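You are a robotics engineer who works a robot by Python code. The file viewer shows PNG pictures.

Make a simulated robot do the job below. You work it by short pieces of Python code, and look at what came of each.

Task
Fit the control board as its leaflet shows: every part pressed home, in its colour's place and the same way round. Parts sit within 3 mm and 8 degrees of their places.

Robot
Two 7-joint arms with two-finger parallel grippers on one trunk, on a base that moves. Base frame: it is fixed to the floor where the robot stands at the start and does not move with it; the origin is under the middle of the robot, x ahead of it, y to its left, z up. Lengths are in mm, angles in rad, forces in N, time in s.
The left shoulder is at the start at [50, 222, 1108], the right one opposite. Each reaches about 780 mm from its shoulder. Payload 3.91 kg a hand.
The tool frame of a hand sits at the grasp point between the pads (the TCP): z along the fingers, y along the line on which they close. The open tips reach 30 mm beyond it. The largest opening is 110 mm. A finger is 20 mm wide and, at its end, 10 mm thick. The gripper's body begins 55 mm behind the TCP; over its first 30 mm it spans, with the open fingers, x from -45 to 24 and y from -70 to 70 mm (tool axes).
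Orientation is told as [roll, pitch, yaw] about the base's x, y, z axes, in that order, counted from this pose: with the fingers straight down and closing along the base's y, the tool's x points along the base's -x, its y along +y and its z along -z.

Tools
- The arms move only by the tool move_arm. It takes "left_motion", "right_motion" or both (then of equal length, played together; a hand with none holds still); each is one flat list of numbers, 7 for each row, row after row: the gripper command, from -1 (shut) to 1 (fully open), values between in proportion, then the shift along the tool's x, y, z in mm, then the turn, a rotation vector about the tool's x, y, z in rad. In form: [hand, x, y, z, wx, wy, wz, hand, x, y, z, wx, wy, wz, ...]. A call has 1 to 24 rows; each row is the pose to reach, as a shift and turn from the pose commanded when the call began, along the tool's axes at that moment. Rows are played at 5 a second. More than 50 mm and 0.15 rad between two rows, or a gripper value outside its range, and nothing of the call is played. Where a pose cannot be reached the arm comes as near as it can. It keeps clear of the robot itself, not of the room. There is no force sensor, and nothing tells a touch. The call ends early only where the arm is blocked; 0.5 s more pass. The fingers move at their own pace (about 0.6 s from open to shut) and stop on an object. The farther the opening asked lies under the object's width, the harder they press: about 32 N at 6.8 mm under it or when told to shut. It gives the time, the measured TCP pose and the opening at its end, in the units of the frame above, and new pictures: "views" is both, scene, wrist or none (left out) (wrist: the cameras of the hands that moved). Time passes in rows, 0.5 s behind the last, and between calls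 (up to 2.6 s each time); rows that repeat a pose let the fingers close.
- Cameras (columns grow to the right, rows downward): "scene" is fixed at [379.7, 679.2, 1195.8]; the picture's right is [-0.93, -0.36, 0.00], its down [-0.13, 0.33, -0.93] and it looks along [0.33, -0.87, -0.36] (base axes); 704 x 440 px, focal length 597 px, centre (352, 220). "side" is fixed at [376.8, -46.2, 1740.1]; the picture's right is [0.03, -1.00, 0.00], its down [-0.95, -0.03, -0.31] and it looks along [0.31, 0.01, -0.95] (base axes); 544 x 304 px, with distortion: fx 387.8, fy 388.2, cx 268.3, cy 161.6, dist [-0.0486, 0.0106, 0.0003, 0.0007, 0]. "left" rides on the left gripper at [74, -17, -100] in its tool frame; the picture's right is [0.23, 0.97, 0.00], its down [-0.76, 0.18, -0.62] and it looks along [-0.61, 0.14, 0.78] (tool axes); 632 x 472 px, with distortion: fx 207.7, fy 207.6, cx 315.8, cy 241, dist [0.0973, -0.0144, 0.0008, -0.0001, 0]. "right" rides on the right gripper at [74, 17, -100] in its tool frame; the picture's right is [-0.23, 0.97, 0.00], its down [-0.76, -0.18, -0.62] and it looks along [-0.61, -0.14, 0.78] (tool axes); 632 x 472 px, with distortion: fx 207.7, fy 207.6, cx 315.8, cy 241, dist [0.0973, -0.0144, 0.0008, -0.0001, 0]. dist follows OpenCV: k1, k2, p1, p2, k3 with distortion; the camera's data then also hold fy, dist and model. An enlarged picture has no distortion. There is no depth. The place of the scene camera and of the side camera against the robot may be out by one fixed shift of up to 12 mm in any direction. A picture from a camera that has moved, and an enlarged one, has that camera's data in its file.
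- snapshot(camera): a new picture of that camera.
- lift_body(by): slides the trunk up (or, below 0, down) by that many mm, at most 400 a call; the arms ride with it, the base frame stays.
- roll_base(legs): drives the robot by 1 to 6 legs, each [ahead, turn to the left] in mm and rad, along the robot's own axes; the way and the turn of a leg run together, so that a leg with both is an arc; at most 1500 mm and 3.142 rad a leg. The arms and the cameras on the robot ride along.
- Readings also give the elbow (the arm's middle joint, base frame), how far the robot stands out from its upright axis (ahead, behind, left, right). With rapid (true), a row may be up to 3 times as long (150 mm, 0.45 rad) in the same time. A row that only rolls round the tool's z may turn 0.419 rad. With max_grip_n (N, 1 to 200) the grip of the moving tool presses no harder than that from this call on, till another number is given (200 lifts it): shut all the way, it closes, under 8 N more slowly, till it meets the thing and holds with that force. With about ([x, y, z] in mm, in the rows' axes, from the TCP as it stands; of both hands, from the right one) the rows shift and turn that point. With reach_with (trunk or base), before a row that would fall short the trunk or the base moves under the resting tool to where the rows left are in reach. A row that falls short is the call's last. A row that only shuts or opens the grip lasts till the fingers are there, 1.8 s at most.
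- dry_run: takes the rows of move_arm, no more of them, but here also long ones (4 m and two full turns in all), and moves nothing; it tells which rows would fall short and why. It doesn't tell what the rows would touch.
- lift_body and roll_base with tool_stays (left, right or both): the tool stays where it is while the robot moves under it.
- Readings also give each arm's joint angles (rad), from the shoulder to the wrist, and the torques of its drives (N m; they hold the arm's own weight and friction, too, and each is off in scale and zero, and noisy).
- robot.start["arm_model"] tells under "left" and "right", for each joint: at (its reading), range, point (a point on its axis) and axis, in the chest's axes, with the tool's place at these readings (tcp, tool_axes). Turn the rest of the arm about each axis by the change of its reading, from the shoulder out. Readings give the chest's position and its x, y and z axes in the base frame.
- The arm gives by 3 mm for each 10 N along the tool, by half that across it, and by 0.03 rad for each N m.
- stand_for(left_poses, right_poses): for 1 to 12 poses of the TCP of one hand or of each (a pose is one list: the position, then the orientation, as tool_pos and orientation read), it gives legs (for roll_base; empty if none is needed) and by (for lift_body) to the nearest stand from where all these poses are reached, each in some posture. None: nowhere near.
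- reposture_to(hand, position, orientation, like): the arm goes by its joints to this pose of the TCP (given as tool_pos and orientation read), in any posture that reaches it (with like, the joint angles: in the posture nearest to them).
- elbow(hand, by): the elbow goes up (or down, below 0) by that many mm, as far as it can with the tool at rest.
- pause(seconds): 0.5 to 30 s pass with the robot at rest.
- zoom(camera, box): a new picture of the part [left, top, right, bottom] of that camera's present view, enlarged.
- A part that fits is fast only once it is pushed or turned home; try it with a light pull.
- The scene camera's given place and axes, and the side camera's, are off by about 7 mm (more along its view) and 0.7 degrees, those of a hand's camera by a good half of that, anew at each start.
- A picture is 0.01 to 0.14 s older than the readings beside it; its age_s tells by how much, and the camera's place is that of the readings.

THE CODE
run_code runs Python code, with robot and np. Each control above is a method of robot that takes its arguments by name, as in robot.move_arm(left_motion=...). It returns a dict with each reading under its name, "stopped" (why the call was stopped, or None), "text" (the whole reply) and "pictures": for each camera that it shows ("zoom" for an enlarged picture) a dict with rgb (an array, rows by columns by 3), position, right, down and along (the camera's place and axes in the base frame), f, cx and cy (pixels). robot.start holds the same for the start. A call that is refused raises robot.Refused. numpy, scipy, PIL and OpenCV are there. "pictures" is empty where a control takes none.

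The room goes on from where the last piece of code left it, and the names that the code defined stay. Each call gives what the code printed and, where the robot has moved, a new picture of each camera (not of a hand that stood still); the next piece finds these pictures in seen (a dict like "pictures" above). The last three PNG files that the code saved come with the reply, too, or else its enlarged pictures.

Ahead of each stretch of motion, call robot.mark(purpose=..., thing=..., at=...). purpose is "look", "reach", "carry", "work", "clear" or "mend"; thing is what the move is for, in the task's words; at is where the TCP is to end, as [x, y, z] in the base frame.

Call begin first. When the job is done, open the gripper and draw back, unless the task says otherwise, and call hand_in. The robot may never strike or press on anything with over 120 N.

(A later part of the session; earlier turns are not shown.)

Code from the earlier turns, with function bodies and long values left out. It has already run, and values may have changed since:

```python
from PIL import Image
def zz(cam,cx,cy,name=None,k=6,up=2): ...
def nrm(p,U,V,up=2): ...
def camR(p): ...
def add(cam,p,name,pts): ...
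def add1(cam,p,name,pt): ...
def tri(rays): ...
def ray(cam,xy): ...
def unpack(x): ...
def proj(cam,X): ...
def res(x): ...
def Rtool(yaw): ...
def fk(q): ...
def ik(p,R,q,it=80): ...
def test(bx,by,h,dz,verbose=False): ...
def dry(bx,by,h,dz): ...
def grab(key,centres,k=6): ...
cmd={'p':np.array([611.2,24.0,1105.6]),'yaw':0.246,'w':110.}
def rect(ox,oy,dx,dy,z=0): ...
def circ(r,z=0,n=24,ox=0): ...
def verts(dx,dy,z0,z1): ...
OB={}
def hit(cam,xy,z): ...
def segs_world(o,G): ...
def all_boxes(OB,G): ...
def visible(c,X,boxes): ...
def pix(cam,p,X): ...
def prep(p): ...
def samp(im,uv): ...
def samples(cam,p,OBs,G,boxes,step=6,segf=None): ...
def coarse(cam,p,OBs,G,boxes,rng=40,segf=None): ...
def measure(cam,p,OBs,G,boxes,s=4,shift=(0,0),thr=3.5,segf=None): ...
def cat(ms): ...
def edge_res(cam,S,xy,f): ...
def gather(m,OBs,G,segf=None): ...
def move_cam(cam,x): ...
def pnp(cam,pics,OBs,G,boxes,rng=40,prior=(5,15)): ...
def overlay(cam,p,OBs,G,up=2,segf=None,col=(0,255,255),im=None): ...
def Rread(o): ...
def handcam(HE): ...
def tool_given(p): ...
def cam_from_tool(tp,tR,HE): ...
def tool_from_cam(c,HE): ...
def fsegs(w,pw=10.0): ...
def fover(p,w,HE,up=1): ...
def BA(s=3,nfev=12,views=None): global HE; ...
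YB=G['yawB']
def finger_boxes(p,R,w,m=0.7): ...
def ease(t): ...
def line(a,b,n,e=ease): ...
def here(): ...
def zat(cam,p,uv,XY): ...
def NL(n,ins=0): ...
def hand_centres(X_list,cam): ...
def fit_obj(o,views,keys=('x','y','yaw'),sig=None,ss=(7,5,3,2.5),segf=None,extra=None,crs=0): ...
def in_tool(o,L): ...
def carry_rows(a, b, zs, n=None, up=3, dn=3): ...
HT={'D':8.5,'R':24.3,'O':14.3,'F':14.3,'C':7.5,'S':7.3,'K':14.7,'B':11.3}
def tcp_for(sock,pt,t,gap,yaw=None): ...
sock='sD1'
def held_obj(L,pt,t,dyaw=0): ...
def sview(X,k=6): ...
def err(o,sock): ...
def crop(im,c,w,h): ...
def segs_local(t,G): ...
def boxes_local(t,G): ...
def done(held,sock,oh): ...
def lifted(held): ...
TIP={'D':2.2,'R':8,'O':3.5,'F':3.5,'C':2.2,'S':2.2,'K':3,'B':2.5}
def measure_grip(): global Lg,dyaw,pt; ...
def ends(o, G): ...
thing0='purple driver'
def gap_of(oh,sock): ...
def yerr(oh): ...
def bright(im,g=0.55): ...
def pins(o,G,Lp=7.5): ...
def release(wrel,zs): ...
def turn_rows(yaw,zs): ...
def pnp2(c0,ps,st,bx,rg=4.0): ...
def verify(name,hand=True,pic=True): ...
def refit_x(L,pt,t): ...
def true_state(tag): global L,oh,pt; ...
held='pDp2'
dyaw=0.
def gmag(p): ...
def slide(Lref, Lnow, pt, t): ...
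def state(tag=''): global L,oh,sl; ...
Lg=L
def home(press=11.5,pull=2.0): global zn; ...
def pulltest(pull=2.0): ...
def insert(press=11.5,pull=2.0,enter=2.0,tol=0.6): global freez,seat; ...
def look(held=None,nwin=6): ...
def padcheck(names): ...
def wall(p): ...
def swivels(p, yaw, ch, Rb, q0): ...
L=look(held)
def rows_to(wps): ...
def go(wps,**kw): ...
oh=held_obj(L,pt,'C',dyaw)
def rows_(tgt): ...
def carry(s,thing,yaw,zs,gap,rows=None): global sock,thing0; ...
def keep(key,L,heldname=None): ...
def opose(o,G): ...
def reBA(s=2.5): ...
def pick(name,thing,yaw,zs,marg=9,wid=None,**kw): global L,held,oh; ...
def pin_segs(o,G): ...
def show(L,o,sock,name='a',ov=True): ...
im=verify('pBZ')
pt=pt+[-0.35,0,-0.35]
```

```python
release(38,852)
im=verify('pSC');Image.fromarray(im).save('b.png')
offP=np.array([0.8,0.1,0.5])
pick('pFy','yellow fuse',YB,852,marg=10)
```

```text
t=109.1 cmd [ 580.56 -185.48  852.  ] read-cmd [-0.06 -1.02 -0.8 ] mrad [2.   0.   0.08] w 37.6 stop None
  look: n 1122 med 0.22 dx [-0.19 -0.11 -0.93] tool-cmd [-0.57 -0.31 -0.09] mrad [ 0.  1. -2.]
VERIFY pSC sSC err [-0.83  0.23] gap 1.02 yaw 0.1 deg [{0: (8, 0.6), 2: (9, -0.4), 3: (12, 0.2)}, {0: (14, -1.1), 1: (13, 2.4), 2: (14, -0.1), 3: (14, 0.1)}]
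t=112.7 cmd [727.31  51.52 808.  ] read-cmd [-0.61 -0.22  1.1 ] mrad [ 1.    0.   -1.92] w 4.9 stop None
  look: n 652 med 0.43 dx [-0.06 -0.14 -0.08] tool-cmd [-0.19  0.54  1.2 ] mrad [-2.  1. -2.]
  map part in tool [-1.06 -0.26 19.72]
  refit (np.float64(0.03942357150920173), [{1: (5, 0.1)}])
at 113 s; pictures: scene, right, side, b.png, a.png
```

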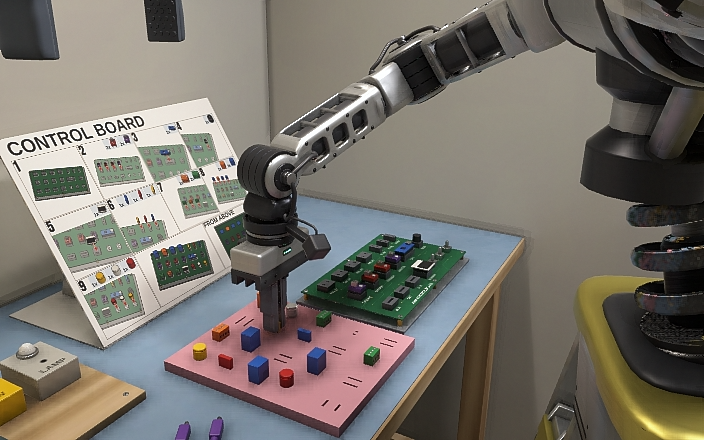

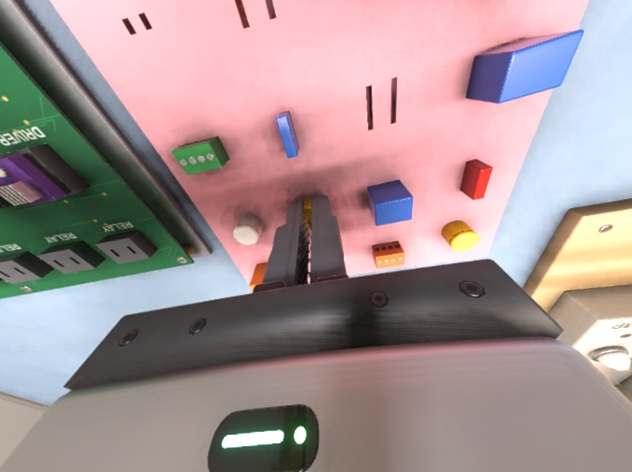

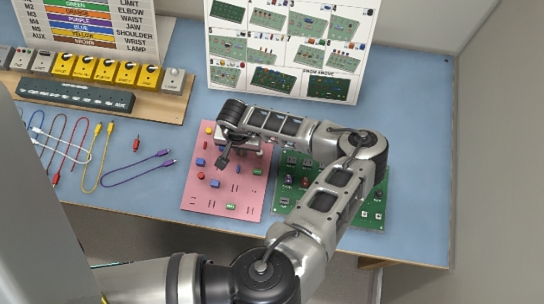

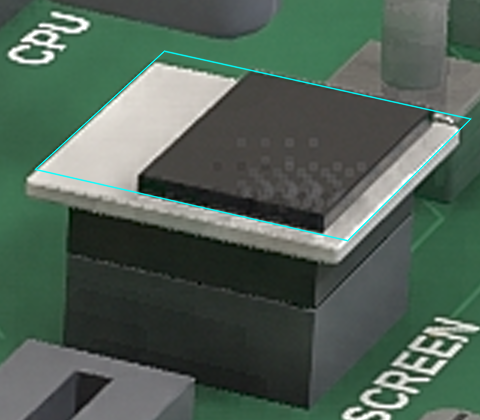

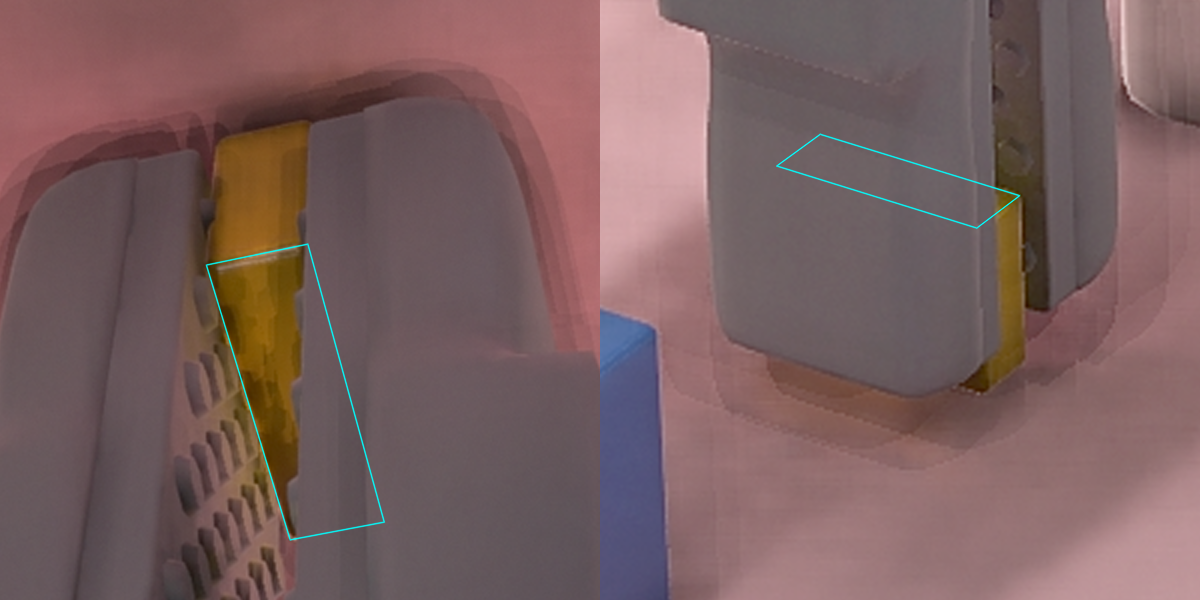

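```python
offB=np.array([-0.2,-0.2,1.0])
carry('sF1','yellow fuse',YB,855,9.5)
```

```text
t=116.2 cmd [ 681.39 -247.93  833.8 ] read-cmd [-0.49  1.53  0.1 ] mrad [ 1.    0.   -1.92] w 4.9 stop None
  look: n 701 med 0.25 dx [-0.07 -0.79  0.13] tool-cmd [0.57 0.51 0.82] mrad [-2.  1. -0.]
  hover err [0.75 0.67] yaw mrad -0 gap 9.32 slide 0.00 (0.96)
at 116 s; pictures: scene, right, side, a.png
```

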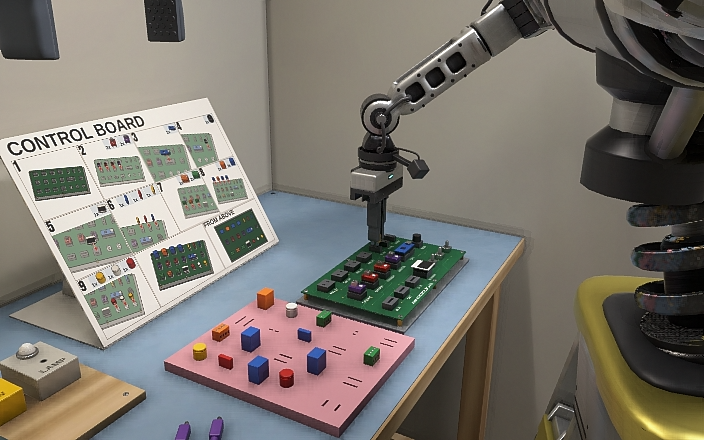

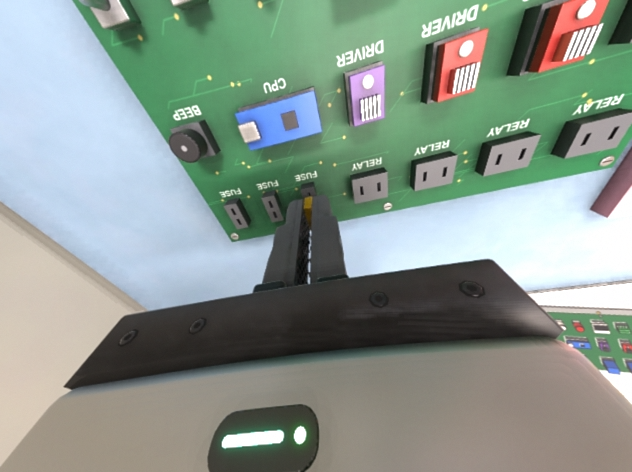

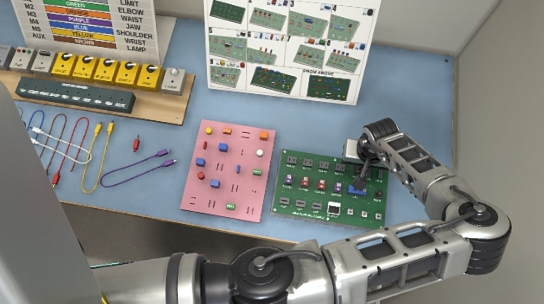

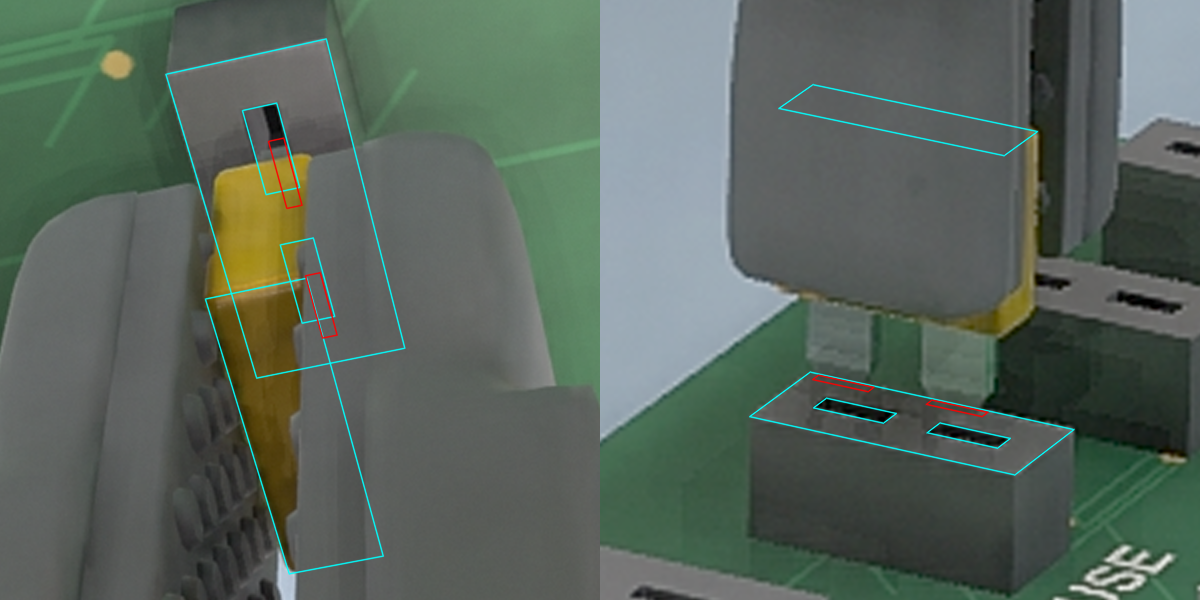

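```python
print(insert(press=11,tol=0.5))
```

```text
t=117.7 cmd [ 680.54 -248.6   832.47] read-cmd [-0.14 -1.3  -1.07] mrad [0.   1.   0.08] w 4.8 stop None
  look: n 637 med 0.24 dx [ 0.18  0.06 -0.2 ] tool-cmd [ 0.26 -0.43  0.99] mrad [-4.  2. -0.]
  lined up err [-0.43 -0.98] yaw mrad -0 gap 8.17 slide 0.00 (0.95)
STILL OFF
False
at 118 s; pictures: scene, side, a.png
```

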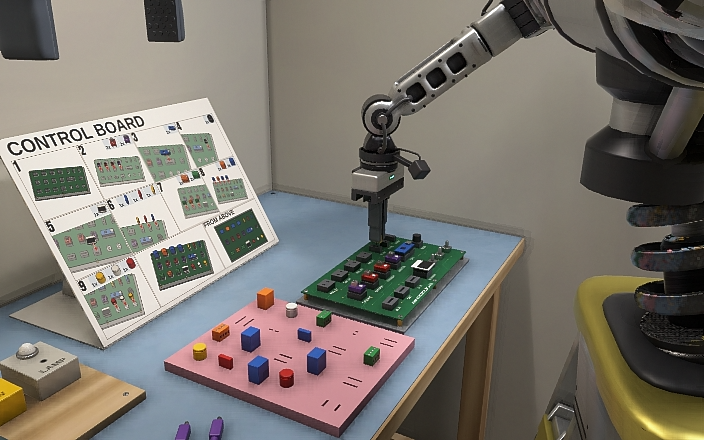

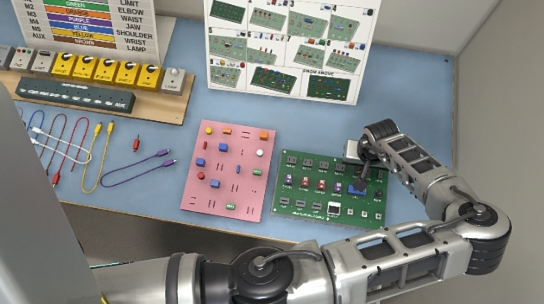

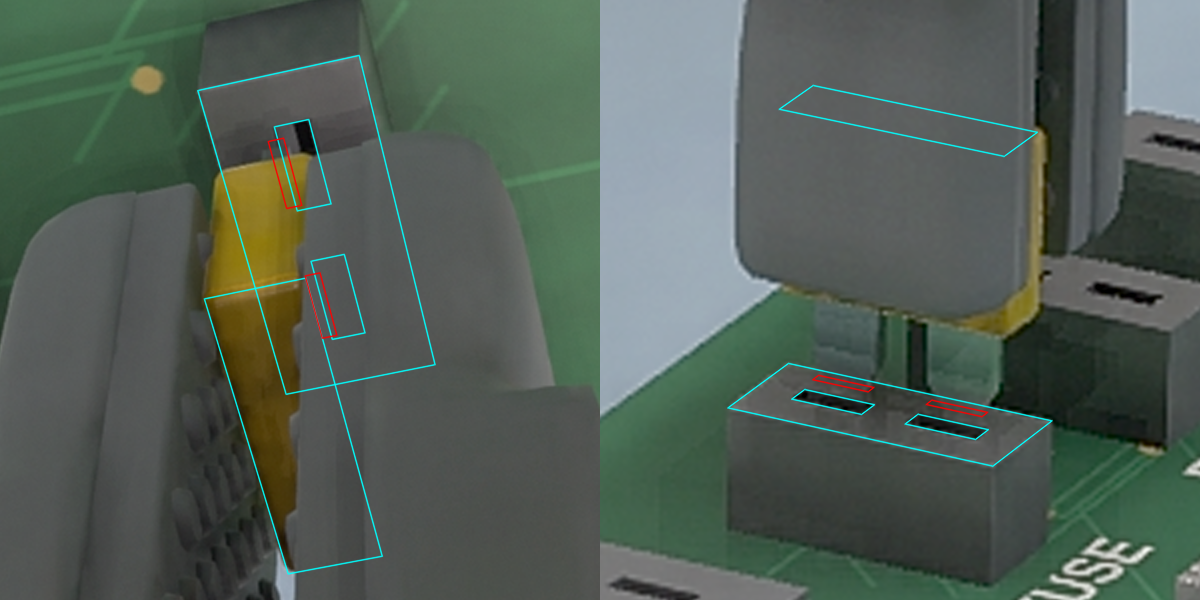

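```python
state('at rest');show(L,oh,sock);print([p['age_s'] for p in L['ps']],[p['position'] for p in L['ps']][::3])
```

```text
look: n 636 med 0.24 dx [ 0.18  0.05 -0.2 ] tool-cmd [ 0.26 -0.43  0.99] mrad [-4.  2. -0.]
  at rest err [-0.44 -0.98] yaw mrad -0 gap 8.17 slide 0.00 (0.95)
[0.129, 0.129, 0.129, 0.129, 0.129, 0.129] [array([ 609.9, -221.6,  933.7]), array([ 609.9, -221.6,  933.7])]
at 118 s; pictures: a.png
```

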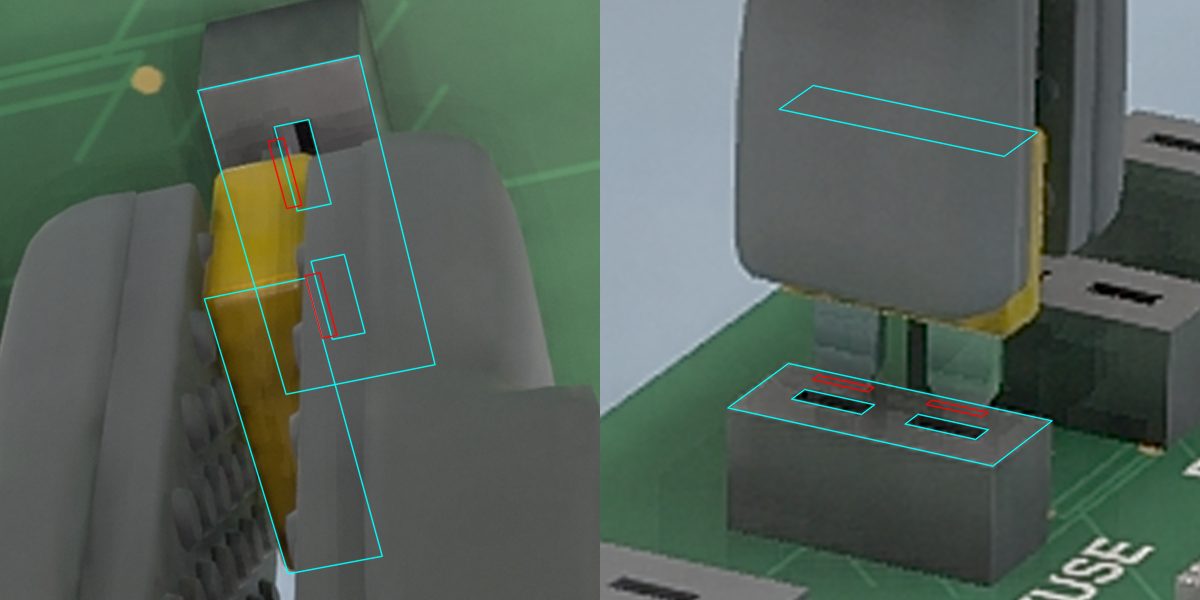

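```python
lastr=robot.pause(seconds=1.0);state('at rest');S=show(L,oh,sock);print(L['ps'][0]['age_s'],S['age_s'])
```

```text
look: n 639 med 0.23 dx [-0.28 -1.   -0.32] tool-cmd [-0.28 -1.21  0.94] mrad [-2.  2. -0.]
  at rest err [-0.97 -1.72] yaw mrad -0 gap 8.11 slide 0.00 (0.96)
0.126 0.128
at 119 s; pictures: scene, side, a.png
```

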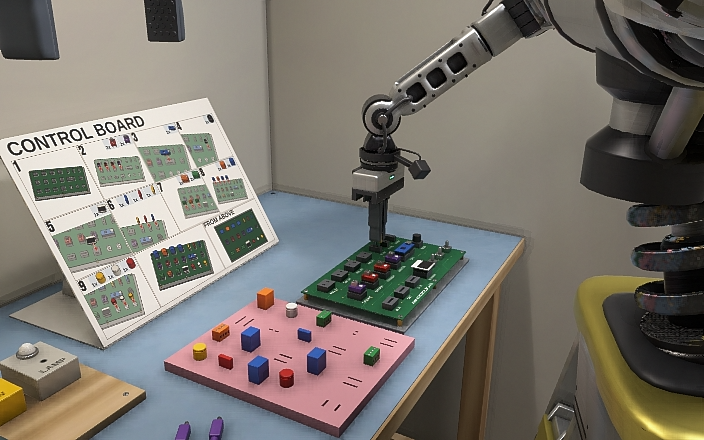

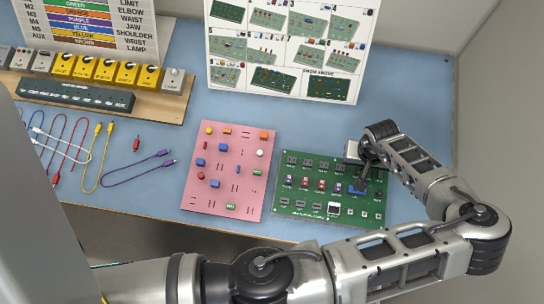

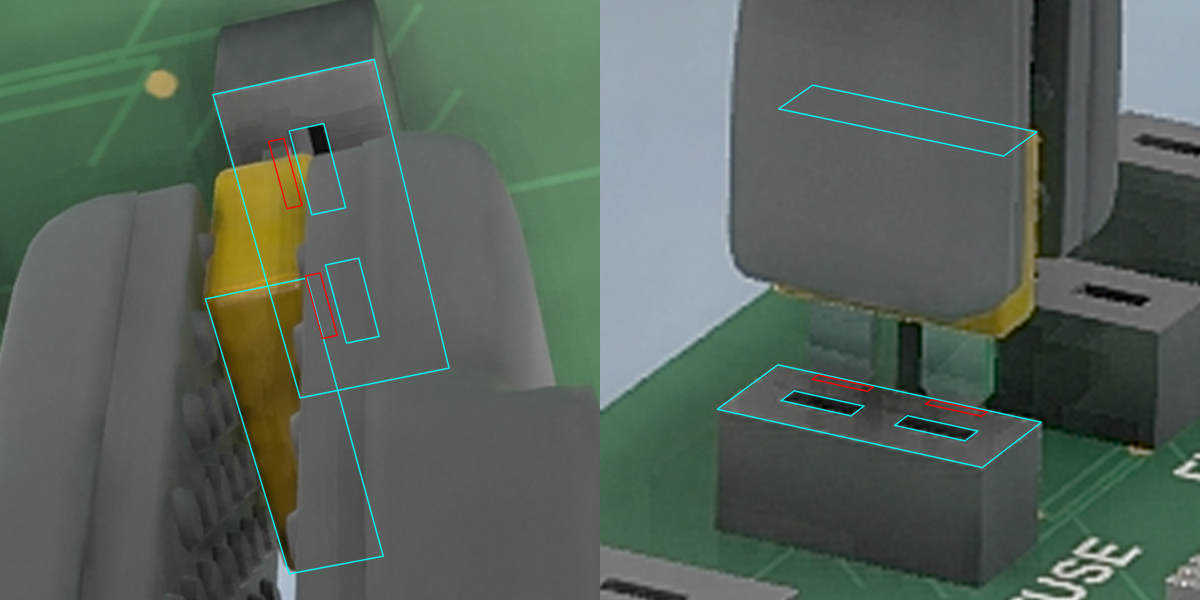

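```python
for k in range(2):
    lastr=robot.pause(seconds=0.6);state('at rest');print(lastr['time_s'],lastr['chest position'],lastr['chest axes'],lastr['right_elbow'])
```

```text
look: n 639 med 0.24 dx [-0.33 -0.98 -0.31] tool-cmd [-0.23 -1.19  0.94] mrad [-2.  2. -0.]
  at rest err [-0.92 -1.7 ] yaw mrad -0 gap 8.12 slide 0.00 (0.95)
119.3 [291.6, 181.5, 1221.5] [[0.9838, 0.1793, 0.0], [-0.1793, 0.9838, 0.0], [0.0, 0.0, 1.0]] [458.8, -315.2, 1199.0]
  look: n 640 med 0.23 dx [-0.35 -0.96 -0.33] tool-cmd [-0.24 -1.16  0.93] mrad [-2.  2. -0.]
  at rest err [-0.92 -1.67] yaw mrad -0 gap 8.10 slide 0.00 (0.96)
119.9 [291.6, 181.5, 1221.5] [[0.9838, 0.1793, 0.0], [-0.1793, 0.9838, 0.0], [0.0, 0.0, 1.0]] [458.8, -315.2, 1199.0]
at 120 s; pictures: scene, side, 633_zoom.png, 634_zoom.png, 635_zoom.png
```

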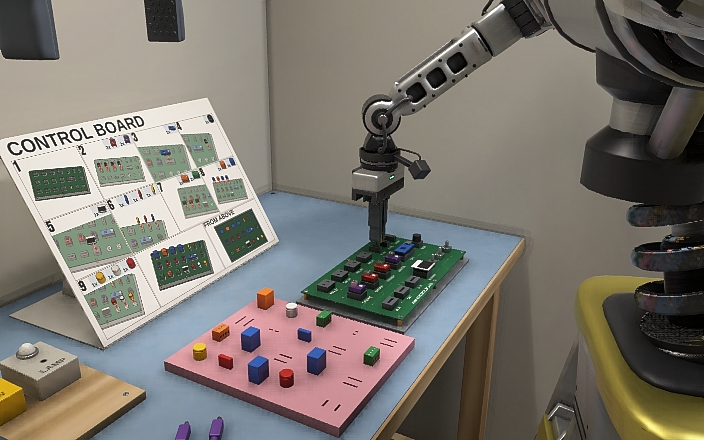

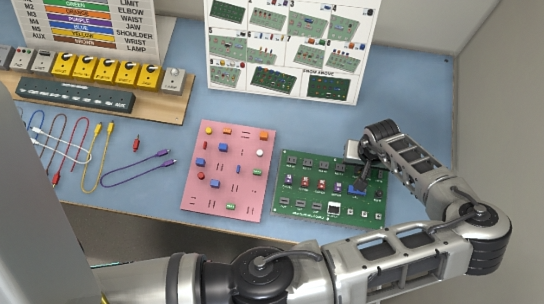

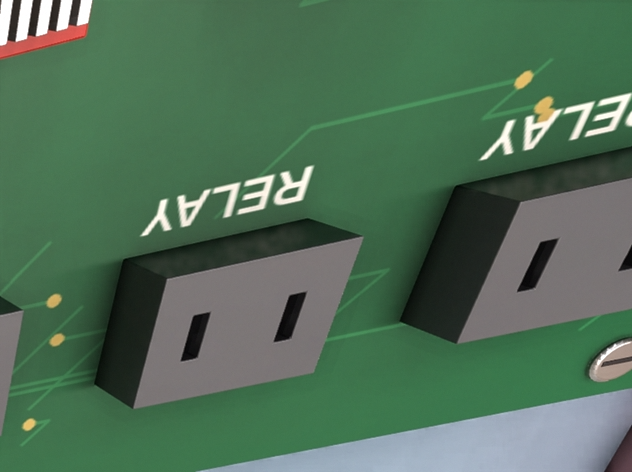

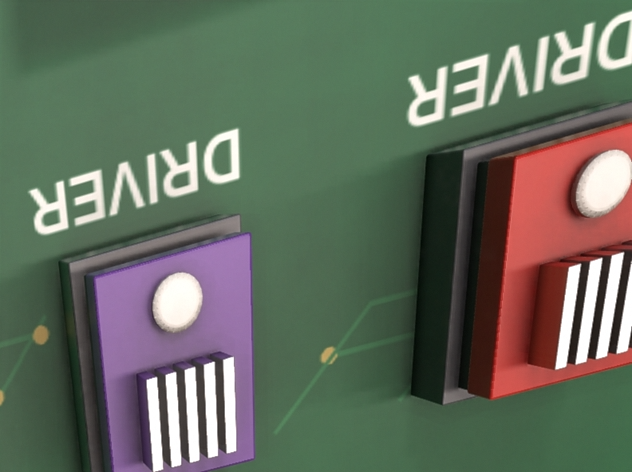

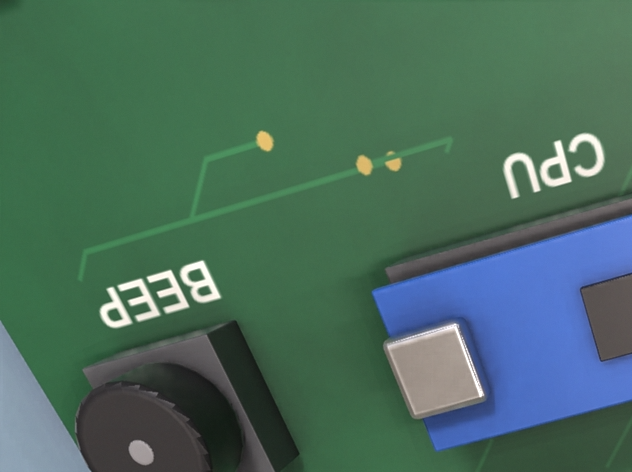

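```python
print(insert(press=11,tol=0.5))
```

```text
t=120.4 cmd [ 681.36 -246.93  831.97] read-cmd [-0.86 -0.47  0.33] mrad [2.   1.   0.08] w 5.0 stop None
  look: n 646 med 0.24 dx [-0.22 -0.78  0.32] tool-cmd [-0.41 -1.51  0.95] mrad [ 0.  1. -1.]
  lined up err [-0.26 -0.31] yaw mrad -1 gap 7.57 slide -0.05 (0.94)
t=121.3 cmd [ 681.52 -246.62  826.4 ] read-cmd [-2.42 -1.88  2.4 ] mrad [ 2.   -1.   -0.92] w 5.0 stop None
  look: n 640 med 0.23 dx [1.41 0.33 1.38] tool-cmd [-0.39 -1.6   3.6 ] mrad [-4. -0. -2.]
  entered err [-0.05 -0.16] yaw mrad -2 gap 4.66 slide -0.05 (0.95)
t=122.1 cmd [ 681.52 -246.62  813.4 ] read-cmd [-1.42 -0.48 10.1 ] mrad [-4.   -4.   -3.92] w 4.7 stop None
  look: n 659 med 0.24 dx [-0.12 -0.19  0.71] tool-cmd [-0.19 -1.43 11.41] mrad [-6. -2. -3.]
  pressed err [ 0.18 -0.04] yaw mrad -3 gap -0.53 slide -0.05 (0.96)
  force ~35 N
t=122.9 cmd [ 681.52 -246.62  825.87] read-cmd [-1.42 -0.58 -2.07] mrad [-1.    0.    0.08] w 4.7 stop None
  look: n 653 med 0.23 dx [ 1.22 -0.32  0.38] tool-cmd [-0.06 -1.57 -0.79] mrad [-2.  1.  0.]
  pulled err [ 0.25 -0.1 ] yaw mrad 0 gap -0.27 slide -0.05 (0.96)
  force ~-6 N
True
at 123 s; pictures: scene, right, side, a.png
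```

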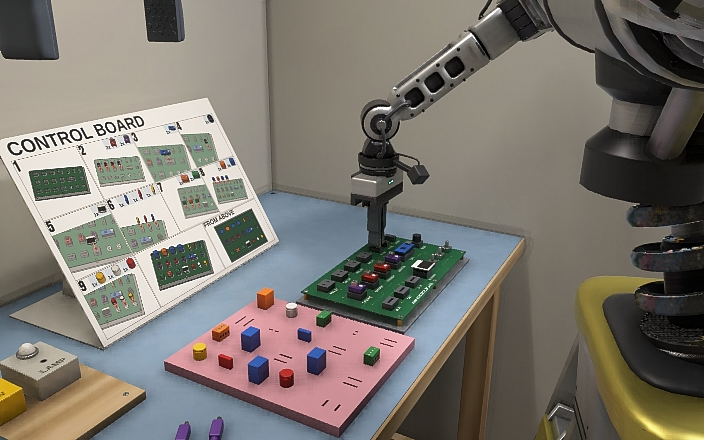

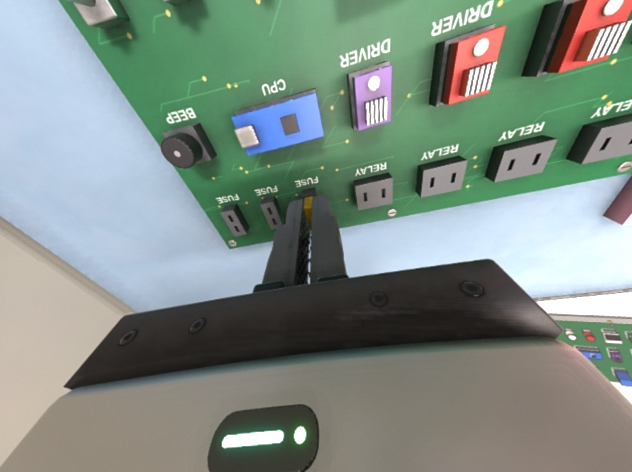

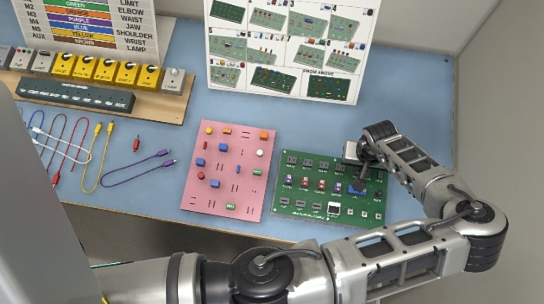

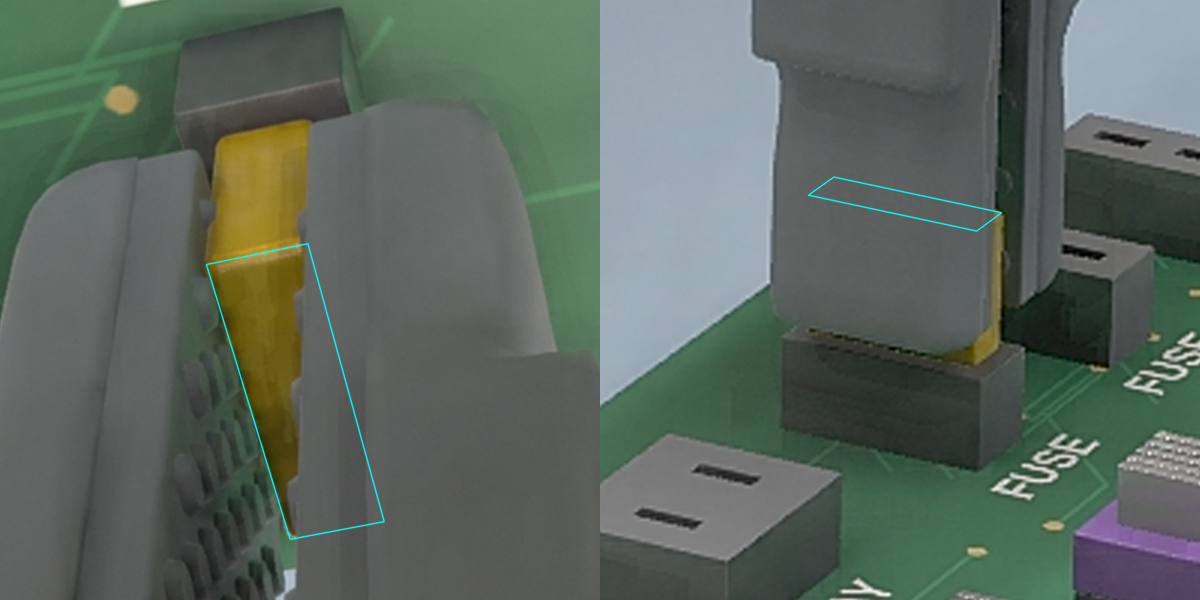

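```python
def carry(s,thing,yaw,zs,gap,rows=None):
    global sock,thing0
    sock=s;thing0=thing;t=OB[held]['t'];lifted(held)
    tgt=tcp_for(sock,pt,t,gap,yaw)-offB
    robot.mark(purpose='carry',thing=thing,at=list(map(float,tcp_for(sock,pt,t,0,yaw))))
    D=np.linalg.norm((tgt-cmd['p'])[:2]);n=int(np.clip(np.ceil(np.sqrt(D)*0.72),np.ceil(D*1.5/48),15))
    go(carry_rows(here(),(tgt,yaw,cmd['w']),zs,n=n,dn=6));state('hover');show(L,oh,sock)
def gripok(wd): 
    ok=abs(lastr['right_width']-(wd-0.9))<1.3 and Lg['e']<0.6 and abs(refit_x(Lg,pt,OB[held]['t'])[0])<0.45
    if not ok: print('CHECK GRIP')
    return ok
release(15,856)
im=verify('pFy');Image.fromarray(im).save('b.png')
offP=np.array([0.2,0.3,0.8])
pick('pFr','red fuse',YB,856,marg=10)
if gripok(5.8):
    offB=np.array([-0.2,-1.0,1.0]);carry('sF2','red fuse',YB,860,9.0)
```

```text
t=124.1 cmd [ 681.52 -246.62  856.  ] read-cmd [-1.22 -1.48  0.  ] mrad [ 1.   -2.    0.08] w 14.9 stop None
  look: n 820 med 0.27 dx [ 0.5  -0.83  0.8 ] tool-cmd [-1.37 -1.61  1.51] mrad [-1.  1. -1.]
VERIFY pFy sF1 err [ 0.22 -0.3 ] gap -0.22 yaw -0.0 deg [{0: (1, 0.5), 1: (9, -0.3), 2: (1, -1.6), 3: (9, -1.7)}, {0: (5, -0.8), 1: (14, -0.0), 2: (6, -0.8), 3: (8, -2.5)}]
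t=128.5 cmd [741.59 150.56 807.7 ] read-cmd [-0.09 -1.46  0.6 ] mrad [ 1.   -2.    0.08] w 5.0 stop None
  look: n 464 med 0.61 dx [-1.56  1.09 -0.18] tool-cmd [ 0.09 -0.55  0.98] mrad [-0. -4. -1.]
  map part in tool [ 0.08  0.85 19.2 ]
  refit (np.float64(-0.3702334827959434), [{1: (5, 0.1)}])
CHECK GRIP
at 129 s; pictures: scene, right, side, b.png, a.png
```

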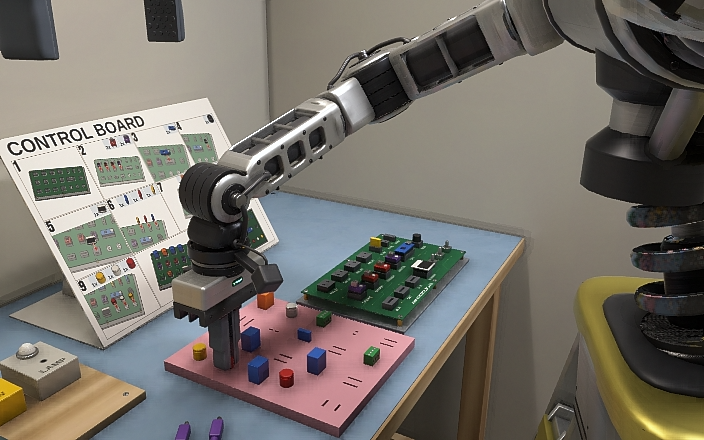

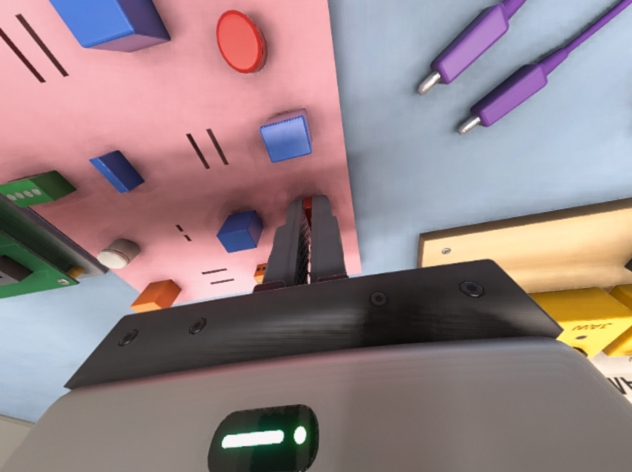

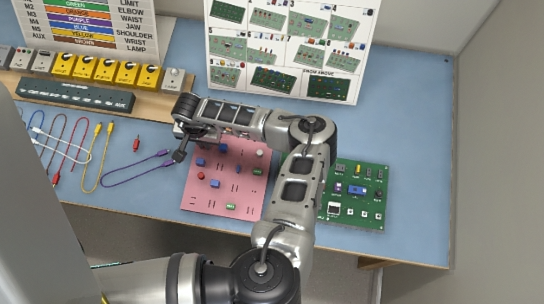

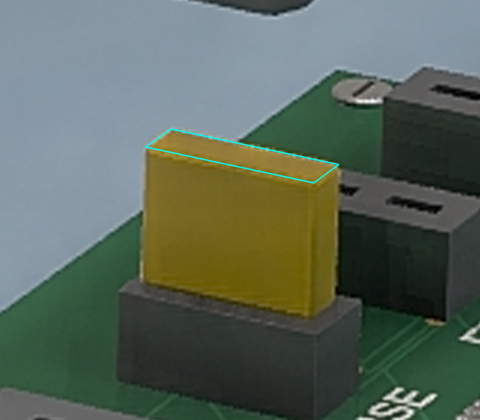

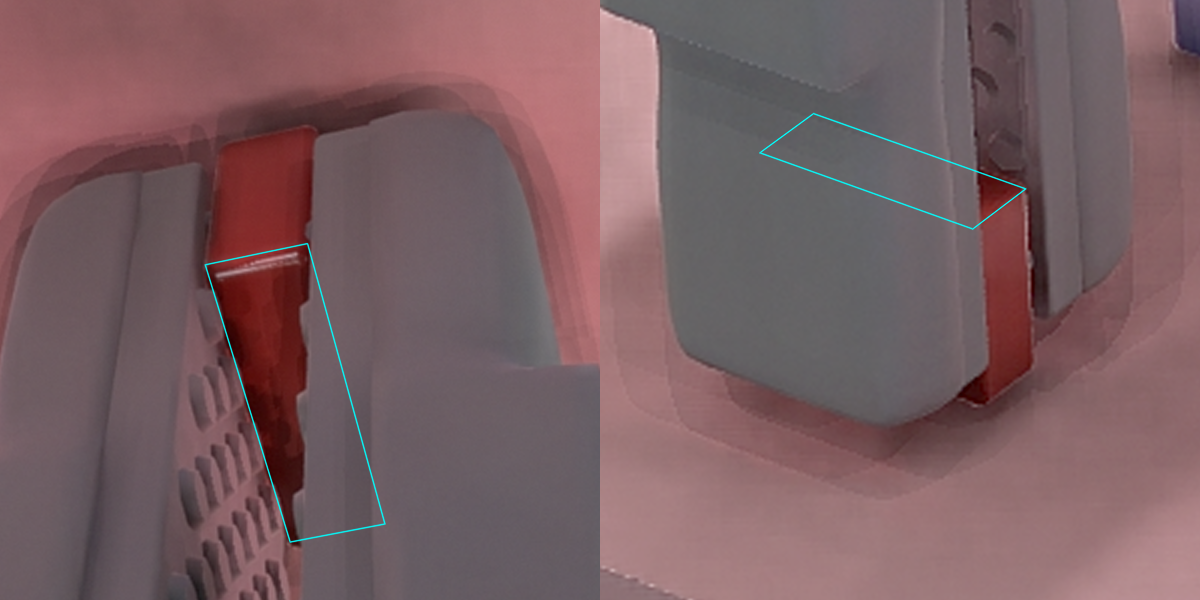

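```python
pt[0]-=0.3;keep('g_fr',Lg,'pFr')
offB=np.array([-0.2,-1.0,1.0]);carry('sF2','red fuse',YB,860,9.0)
```

```text
t=133.7 cmd [ 678.08 -277.01  832.78] read-cmd [-1.38 -0.49 -0.68] mrad [-1.   -2.    0.08] w 5.0 stop None
  look: n 719 med 0.27 dx [1.41 0.08 0.32] tool-cmd [-0.38 -1.11  0.29] mrad [-1.  1. -1.]
  hover err [-0.2  -0.13] yaw mrad -1 gap 8.29 slide 0.00 (0.94)
at 134 s; pictures: scene, right, side, a.png
```

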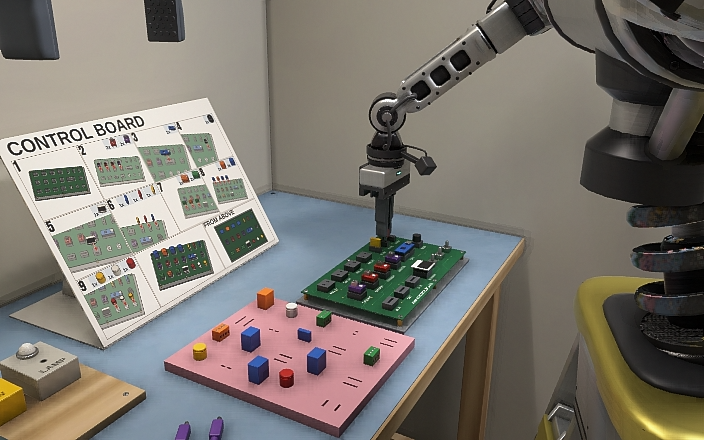

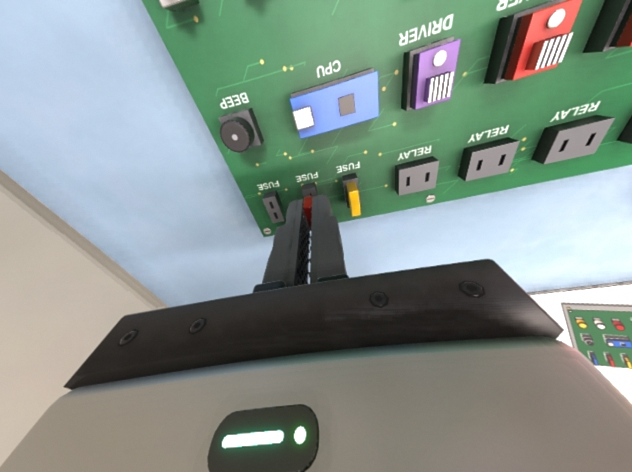

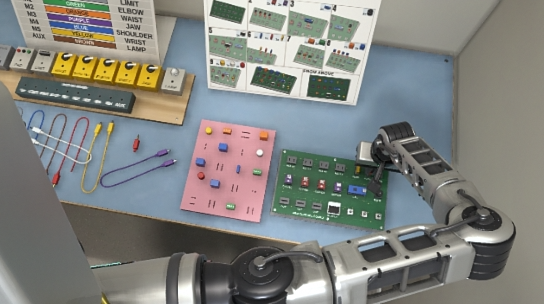

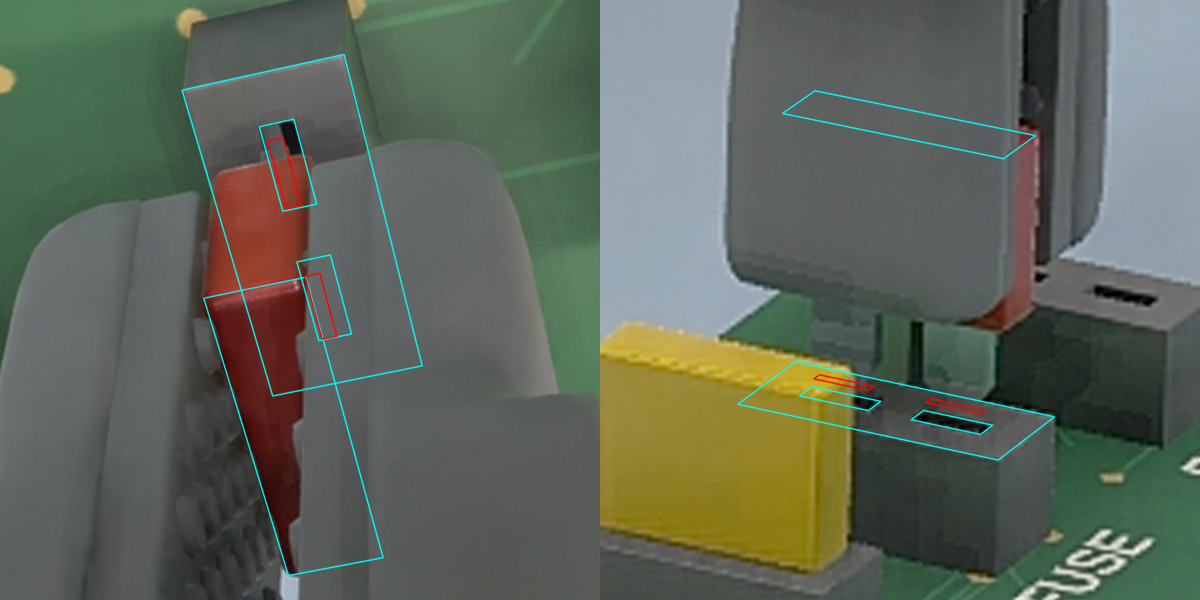

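```python
def adjust(dx,dz):
    global pt,oh
    pt=pt+[dx,0,dz];oh=held_obj(L,pt-[0,0,sl],oh['t'],dyaw);print('  adjusted err',err(oh,sock),'gap %.2f'%gap_of(oh,sock))
adjust(0.3,-0.6)
print(insert(press=11,tol=0.5))
```

```text
adjusted err [-0.5  -0.09] gap 8.89
t=134.7 cmd [ 678.48 -276.92  825.88] read-cmd [-1.78 -0.08  3.12] mrad [-1.   -3.   -0.92] w 5.0 stop None
  look: n 564 med 0.25 dx [ 0.87 -1.92  1.44] tool-cmd [-0.23 -1.16  3.65] mrad [-2.  2. -1.]
  entered err [ 0.02 -0.06] yaw mrad -1 gap 5.36 slide 0.00 (0.94)
t=135.4 cmd [ 678.48 -276.92  812.88] read-cmd [-0.78 -1.18 11.42] mrad [-1.   -5.   -2.92] w 5.0 stop None
  look: n 641 med 0.28 dx [0.05 0.36 0.17] tool-cmd [-0.26 -1.13 11.03] mrad [-3. -1. -2.]
  pressed err [ 0.06 -0.04] yaw mrad -2 gap -0.26 slide 0.00 (0.94)
  force ~36 N
t=136.2 cmd [ 678.48 -276.92  825.62] read-cmd [-0.68 -1.38 -1.02] mrad [ 2.    0.   -0.92] w 5.0 stop None
  look: n 666 med 0.32 dx [-0.32 -0.88 -0.09] tool-cmd [-0.14 -1.17 -1.43] mrad [-1.  2.  1.]
  pulled err [ 0.12 -0.05] yaw mrad 1 gap 0.02 slide 0.00 (0.94)
  force ~-6 N
True
at 136 s; pictures: scene, right, side, a.png
```

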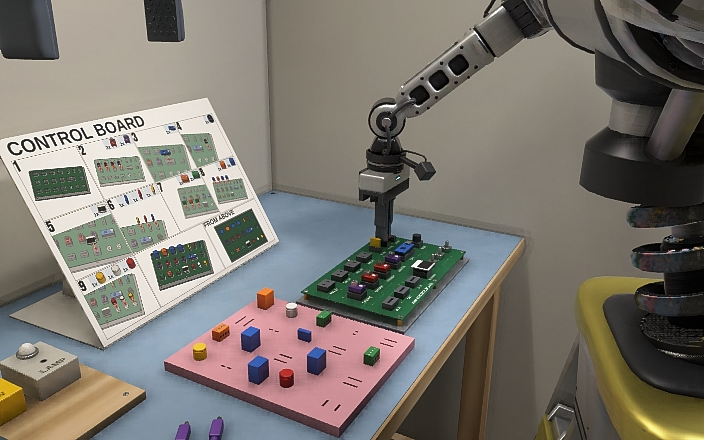

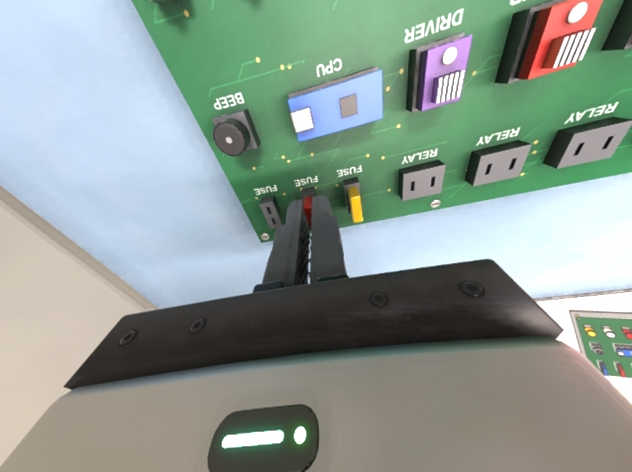

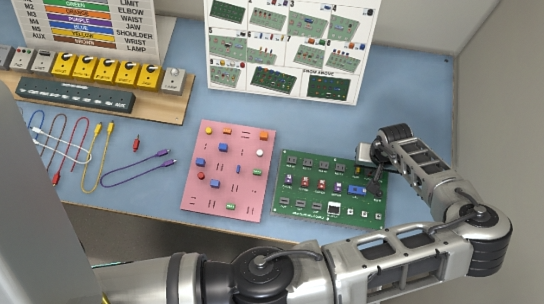

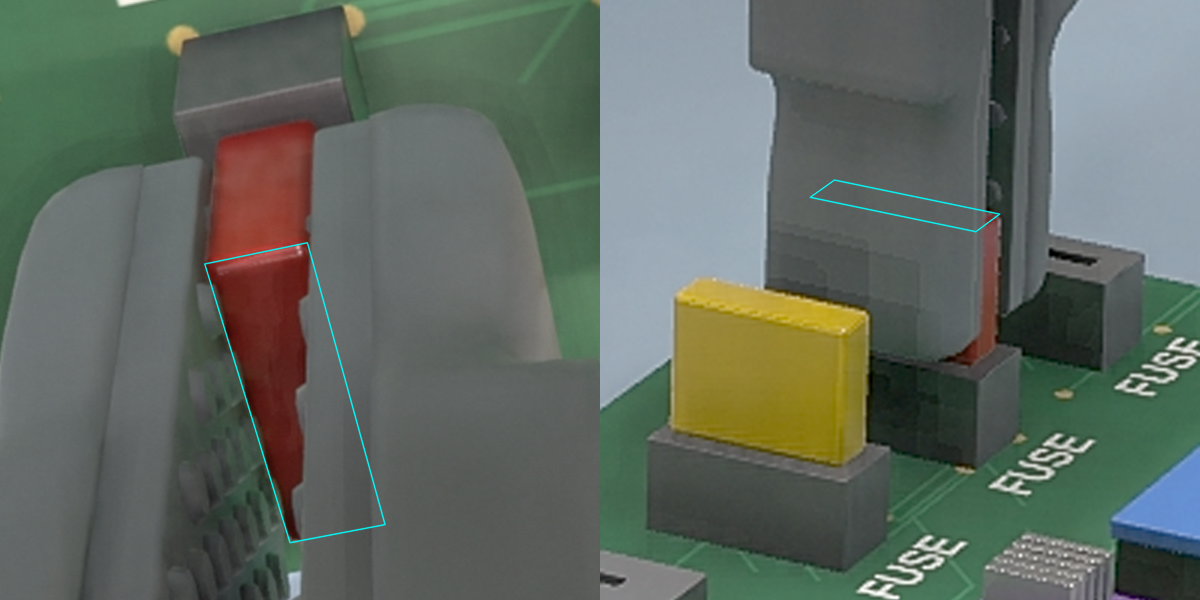

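```python
import io,contextlib
def qBA():
    with contextlib.redirect_stdout(io.StringIO()) as f: reBA(3);reBA(2.5)
    print([l[:40] for l in f.getvalue().split('\n') if l.startswith(('g_','HE'))][-5:])
keep('b_fr',L,'pFr')
release(15,856)
im=verify('pFr');Image.fromarray(im).save('b.png');qBA()
offP=np.array([0.2,-0.3,0.8])
pick('pFb','blue fuse',YB,856,marg=10)
if gripok(5.8):
    keep('g_fb',Lg,'pFb');offB=np.array([-0.3,-1.1,0.6]);carry('sF3','blue fuse',YB,860,9.0)
```

```text
t=137.4 cmd [ 678.48 -276.92  856.  ] read-cmd [-0.58  0.52 -0.5 ] mrad [ 4.    0.   -0.92] w 15.1 stop None
  look: n 752 med 0.29 dx [-0.08 -0.64  0.44] tool-cmd [ 0.07 -0.76  0.14] mrad [2. 2. 1.]
VERIFY pFr sF2 err [0.3 0.1] gap 0.28 yaw -0.0 deg [{0: (1, 1.3), 1: (9, 0.9), 2: (1, 1.5), 3: (9, 0.3)}, {0: (6, -0.2), 1: (9, -1.2), 2: (7, -1.0), 3: (14, -0.2)}]
['HE [-2.76  2.71  2.47 -0.52  2.   -0.74]', 'g_cpu 599 med px 0.29 (array([ 0.43, -1.', 'g_bz 1014 med px 0.30 (array([ 1.07, -0.', 'g_fr 435 med px 0.31 (array([-1.38,  0.8', 'HE [-2.8   2.72  2.5  -0.44  2.12 -0.74]']
t=141.2 cmd [678.43  59.06 807.7 ] read-cmd [-0.53 -1.26  0.  ] mrad [ 0.   -2.   -0.92] w 5.0 stop None
  look: n 661 med 0.37 dx [-1.13  0.88 -0.11] tool-cmd [-0.21 -0.16  0.46] mrad [-1. -1. -2.]
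  map part in tool [-0.41 -0.07 18.34]
  refit (np.float64(-0.10637773414538348), [{1: (4, 0.0)}])
t=146.1 cmd [ 673.69 -306.29  832.62] read-cmd [ 0.31 -1.01 -0.32] mrad [ 2.   -2.   -0.92] w 5.0 stop None
  look: n 645 med 0.19 dx [ 0.78 -0.49 -0.88] tool-cmd [-0.22 -0.68  0.86] mrad [-1. -2. -1.]
  hover err [0.11 0.4 ] yaw mrad -1 gap 9.26 slide 0.00 (0.86)
at 146 s; pictures: scene, right, side, b.png, a.png
```

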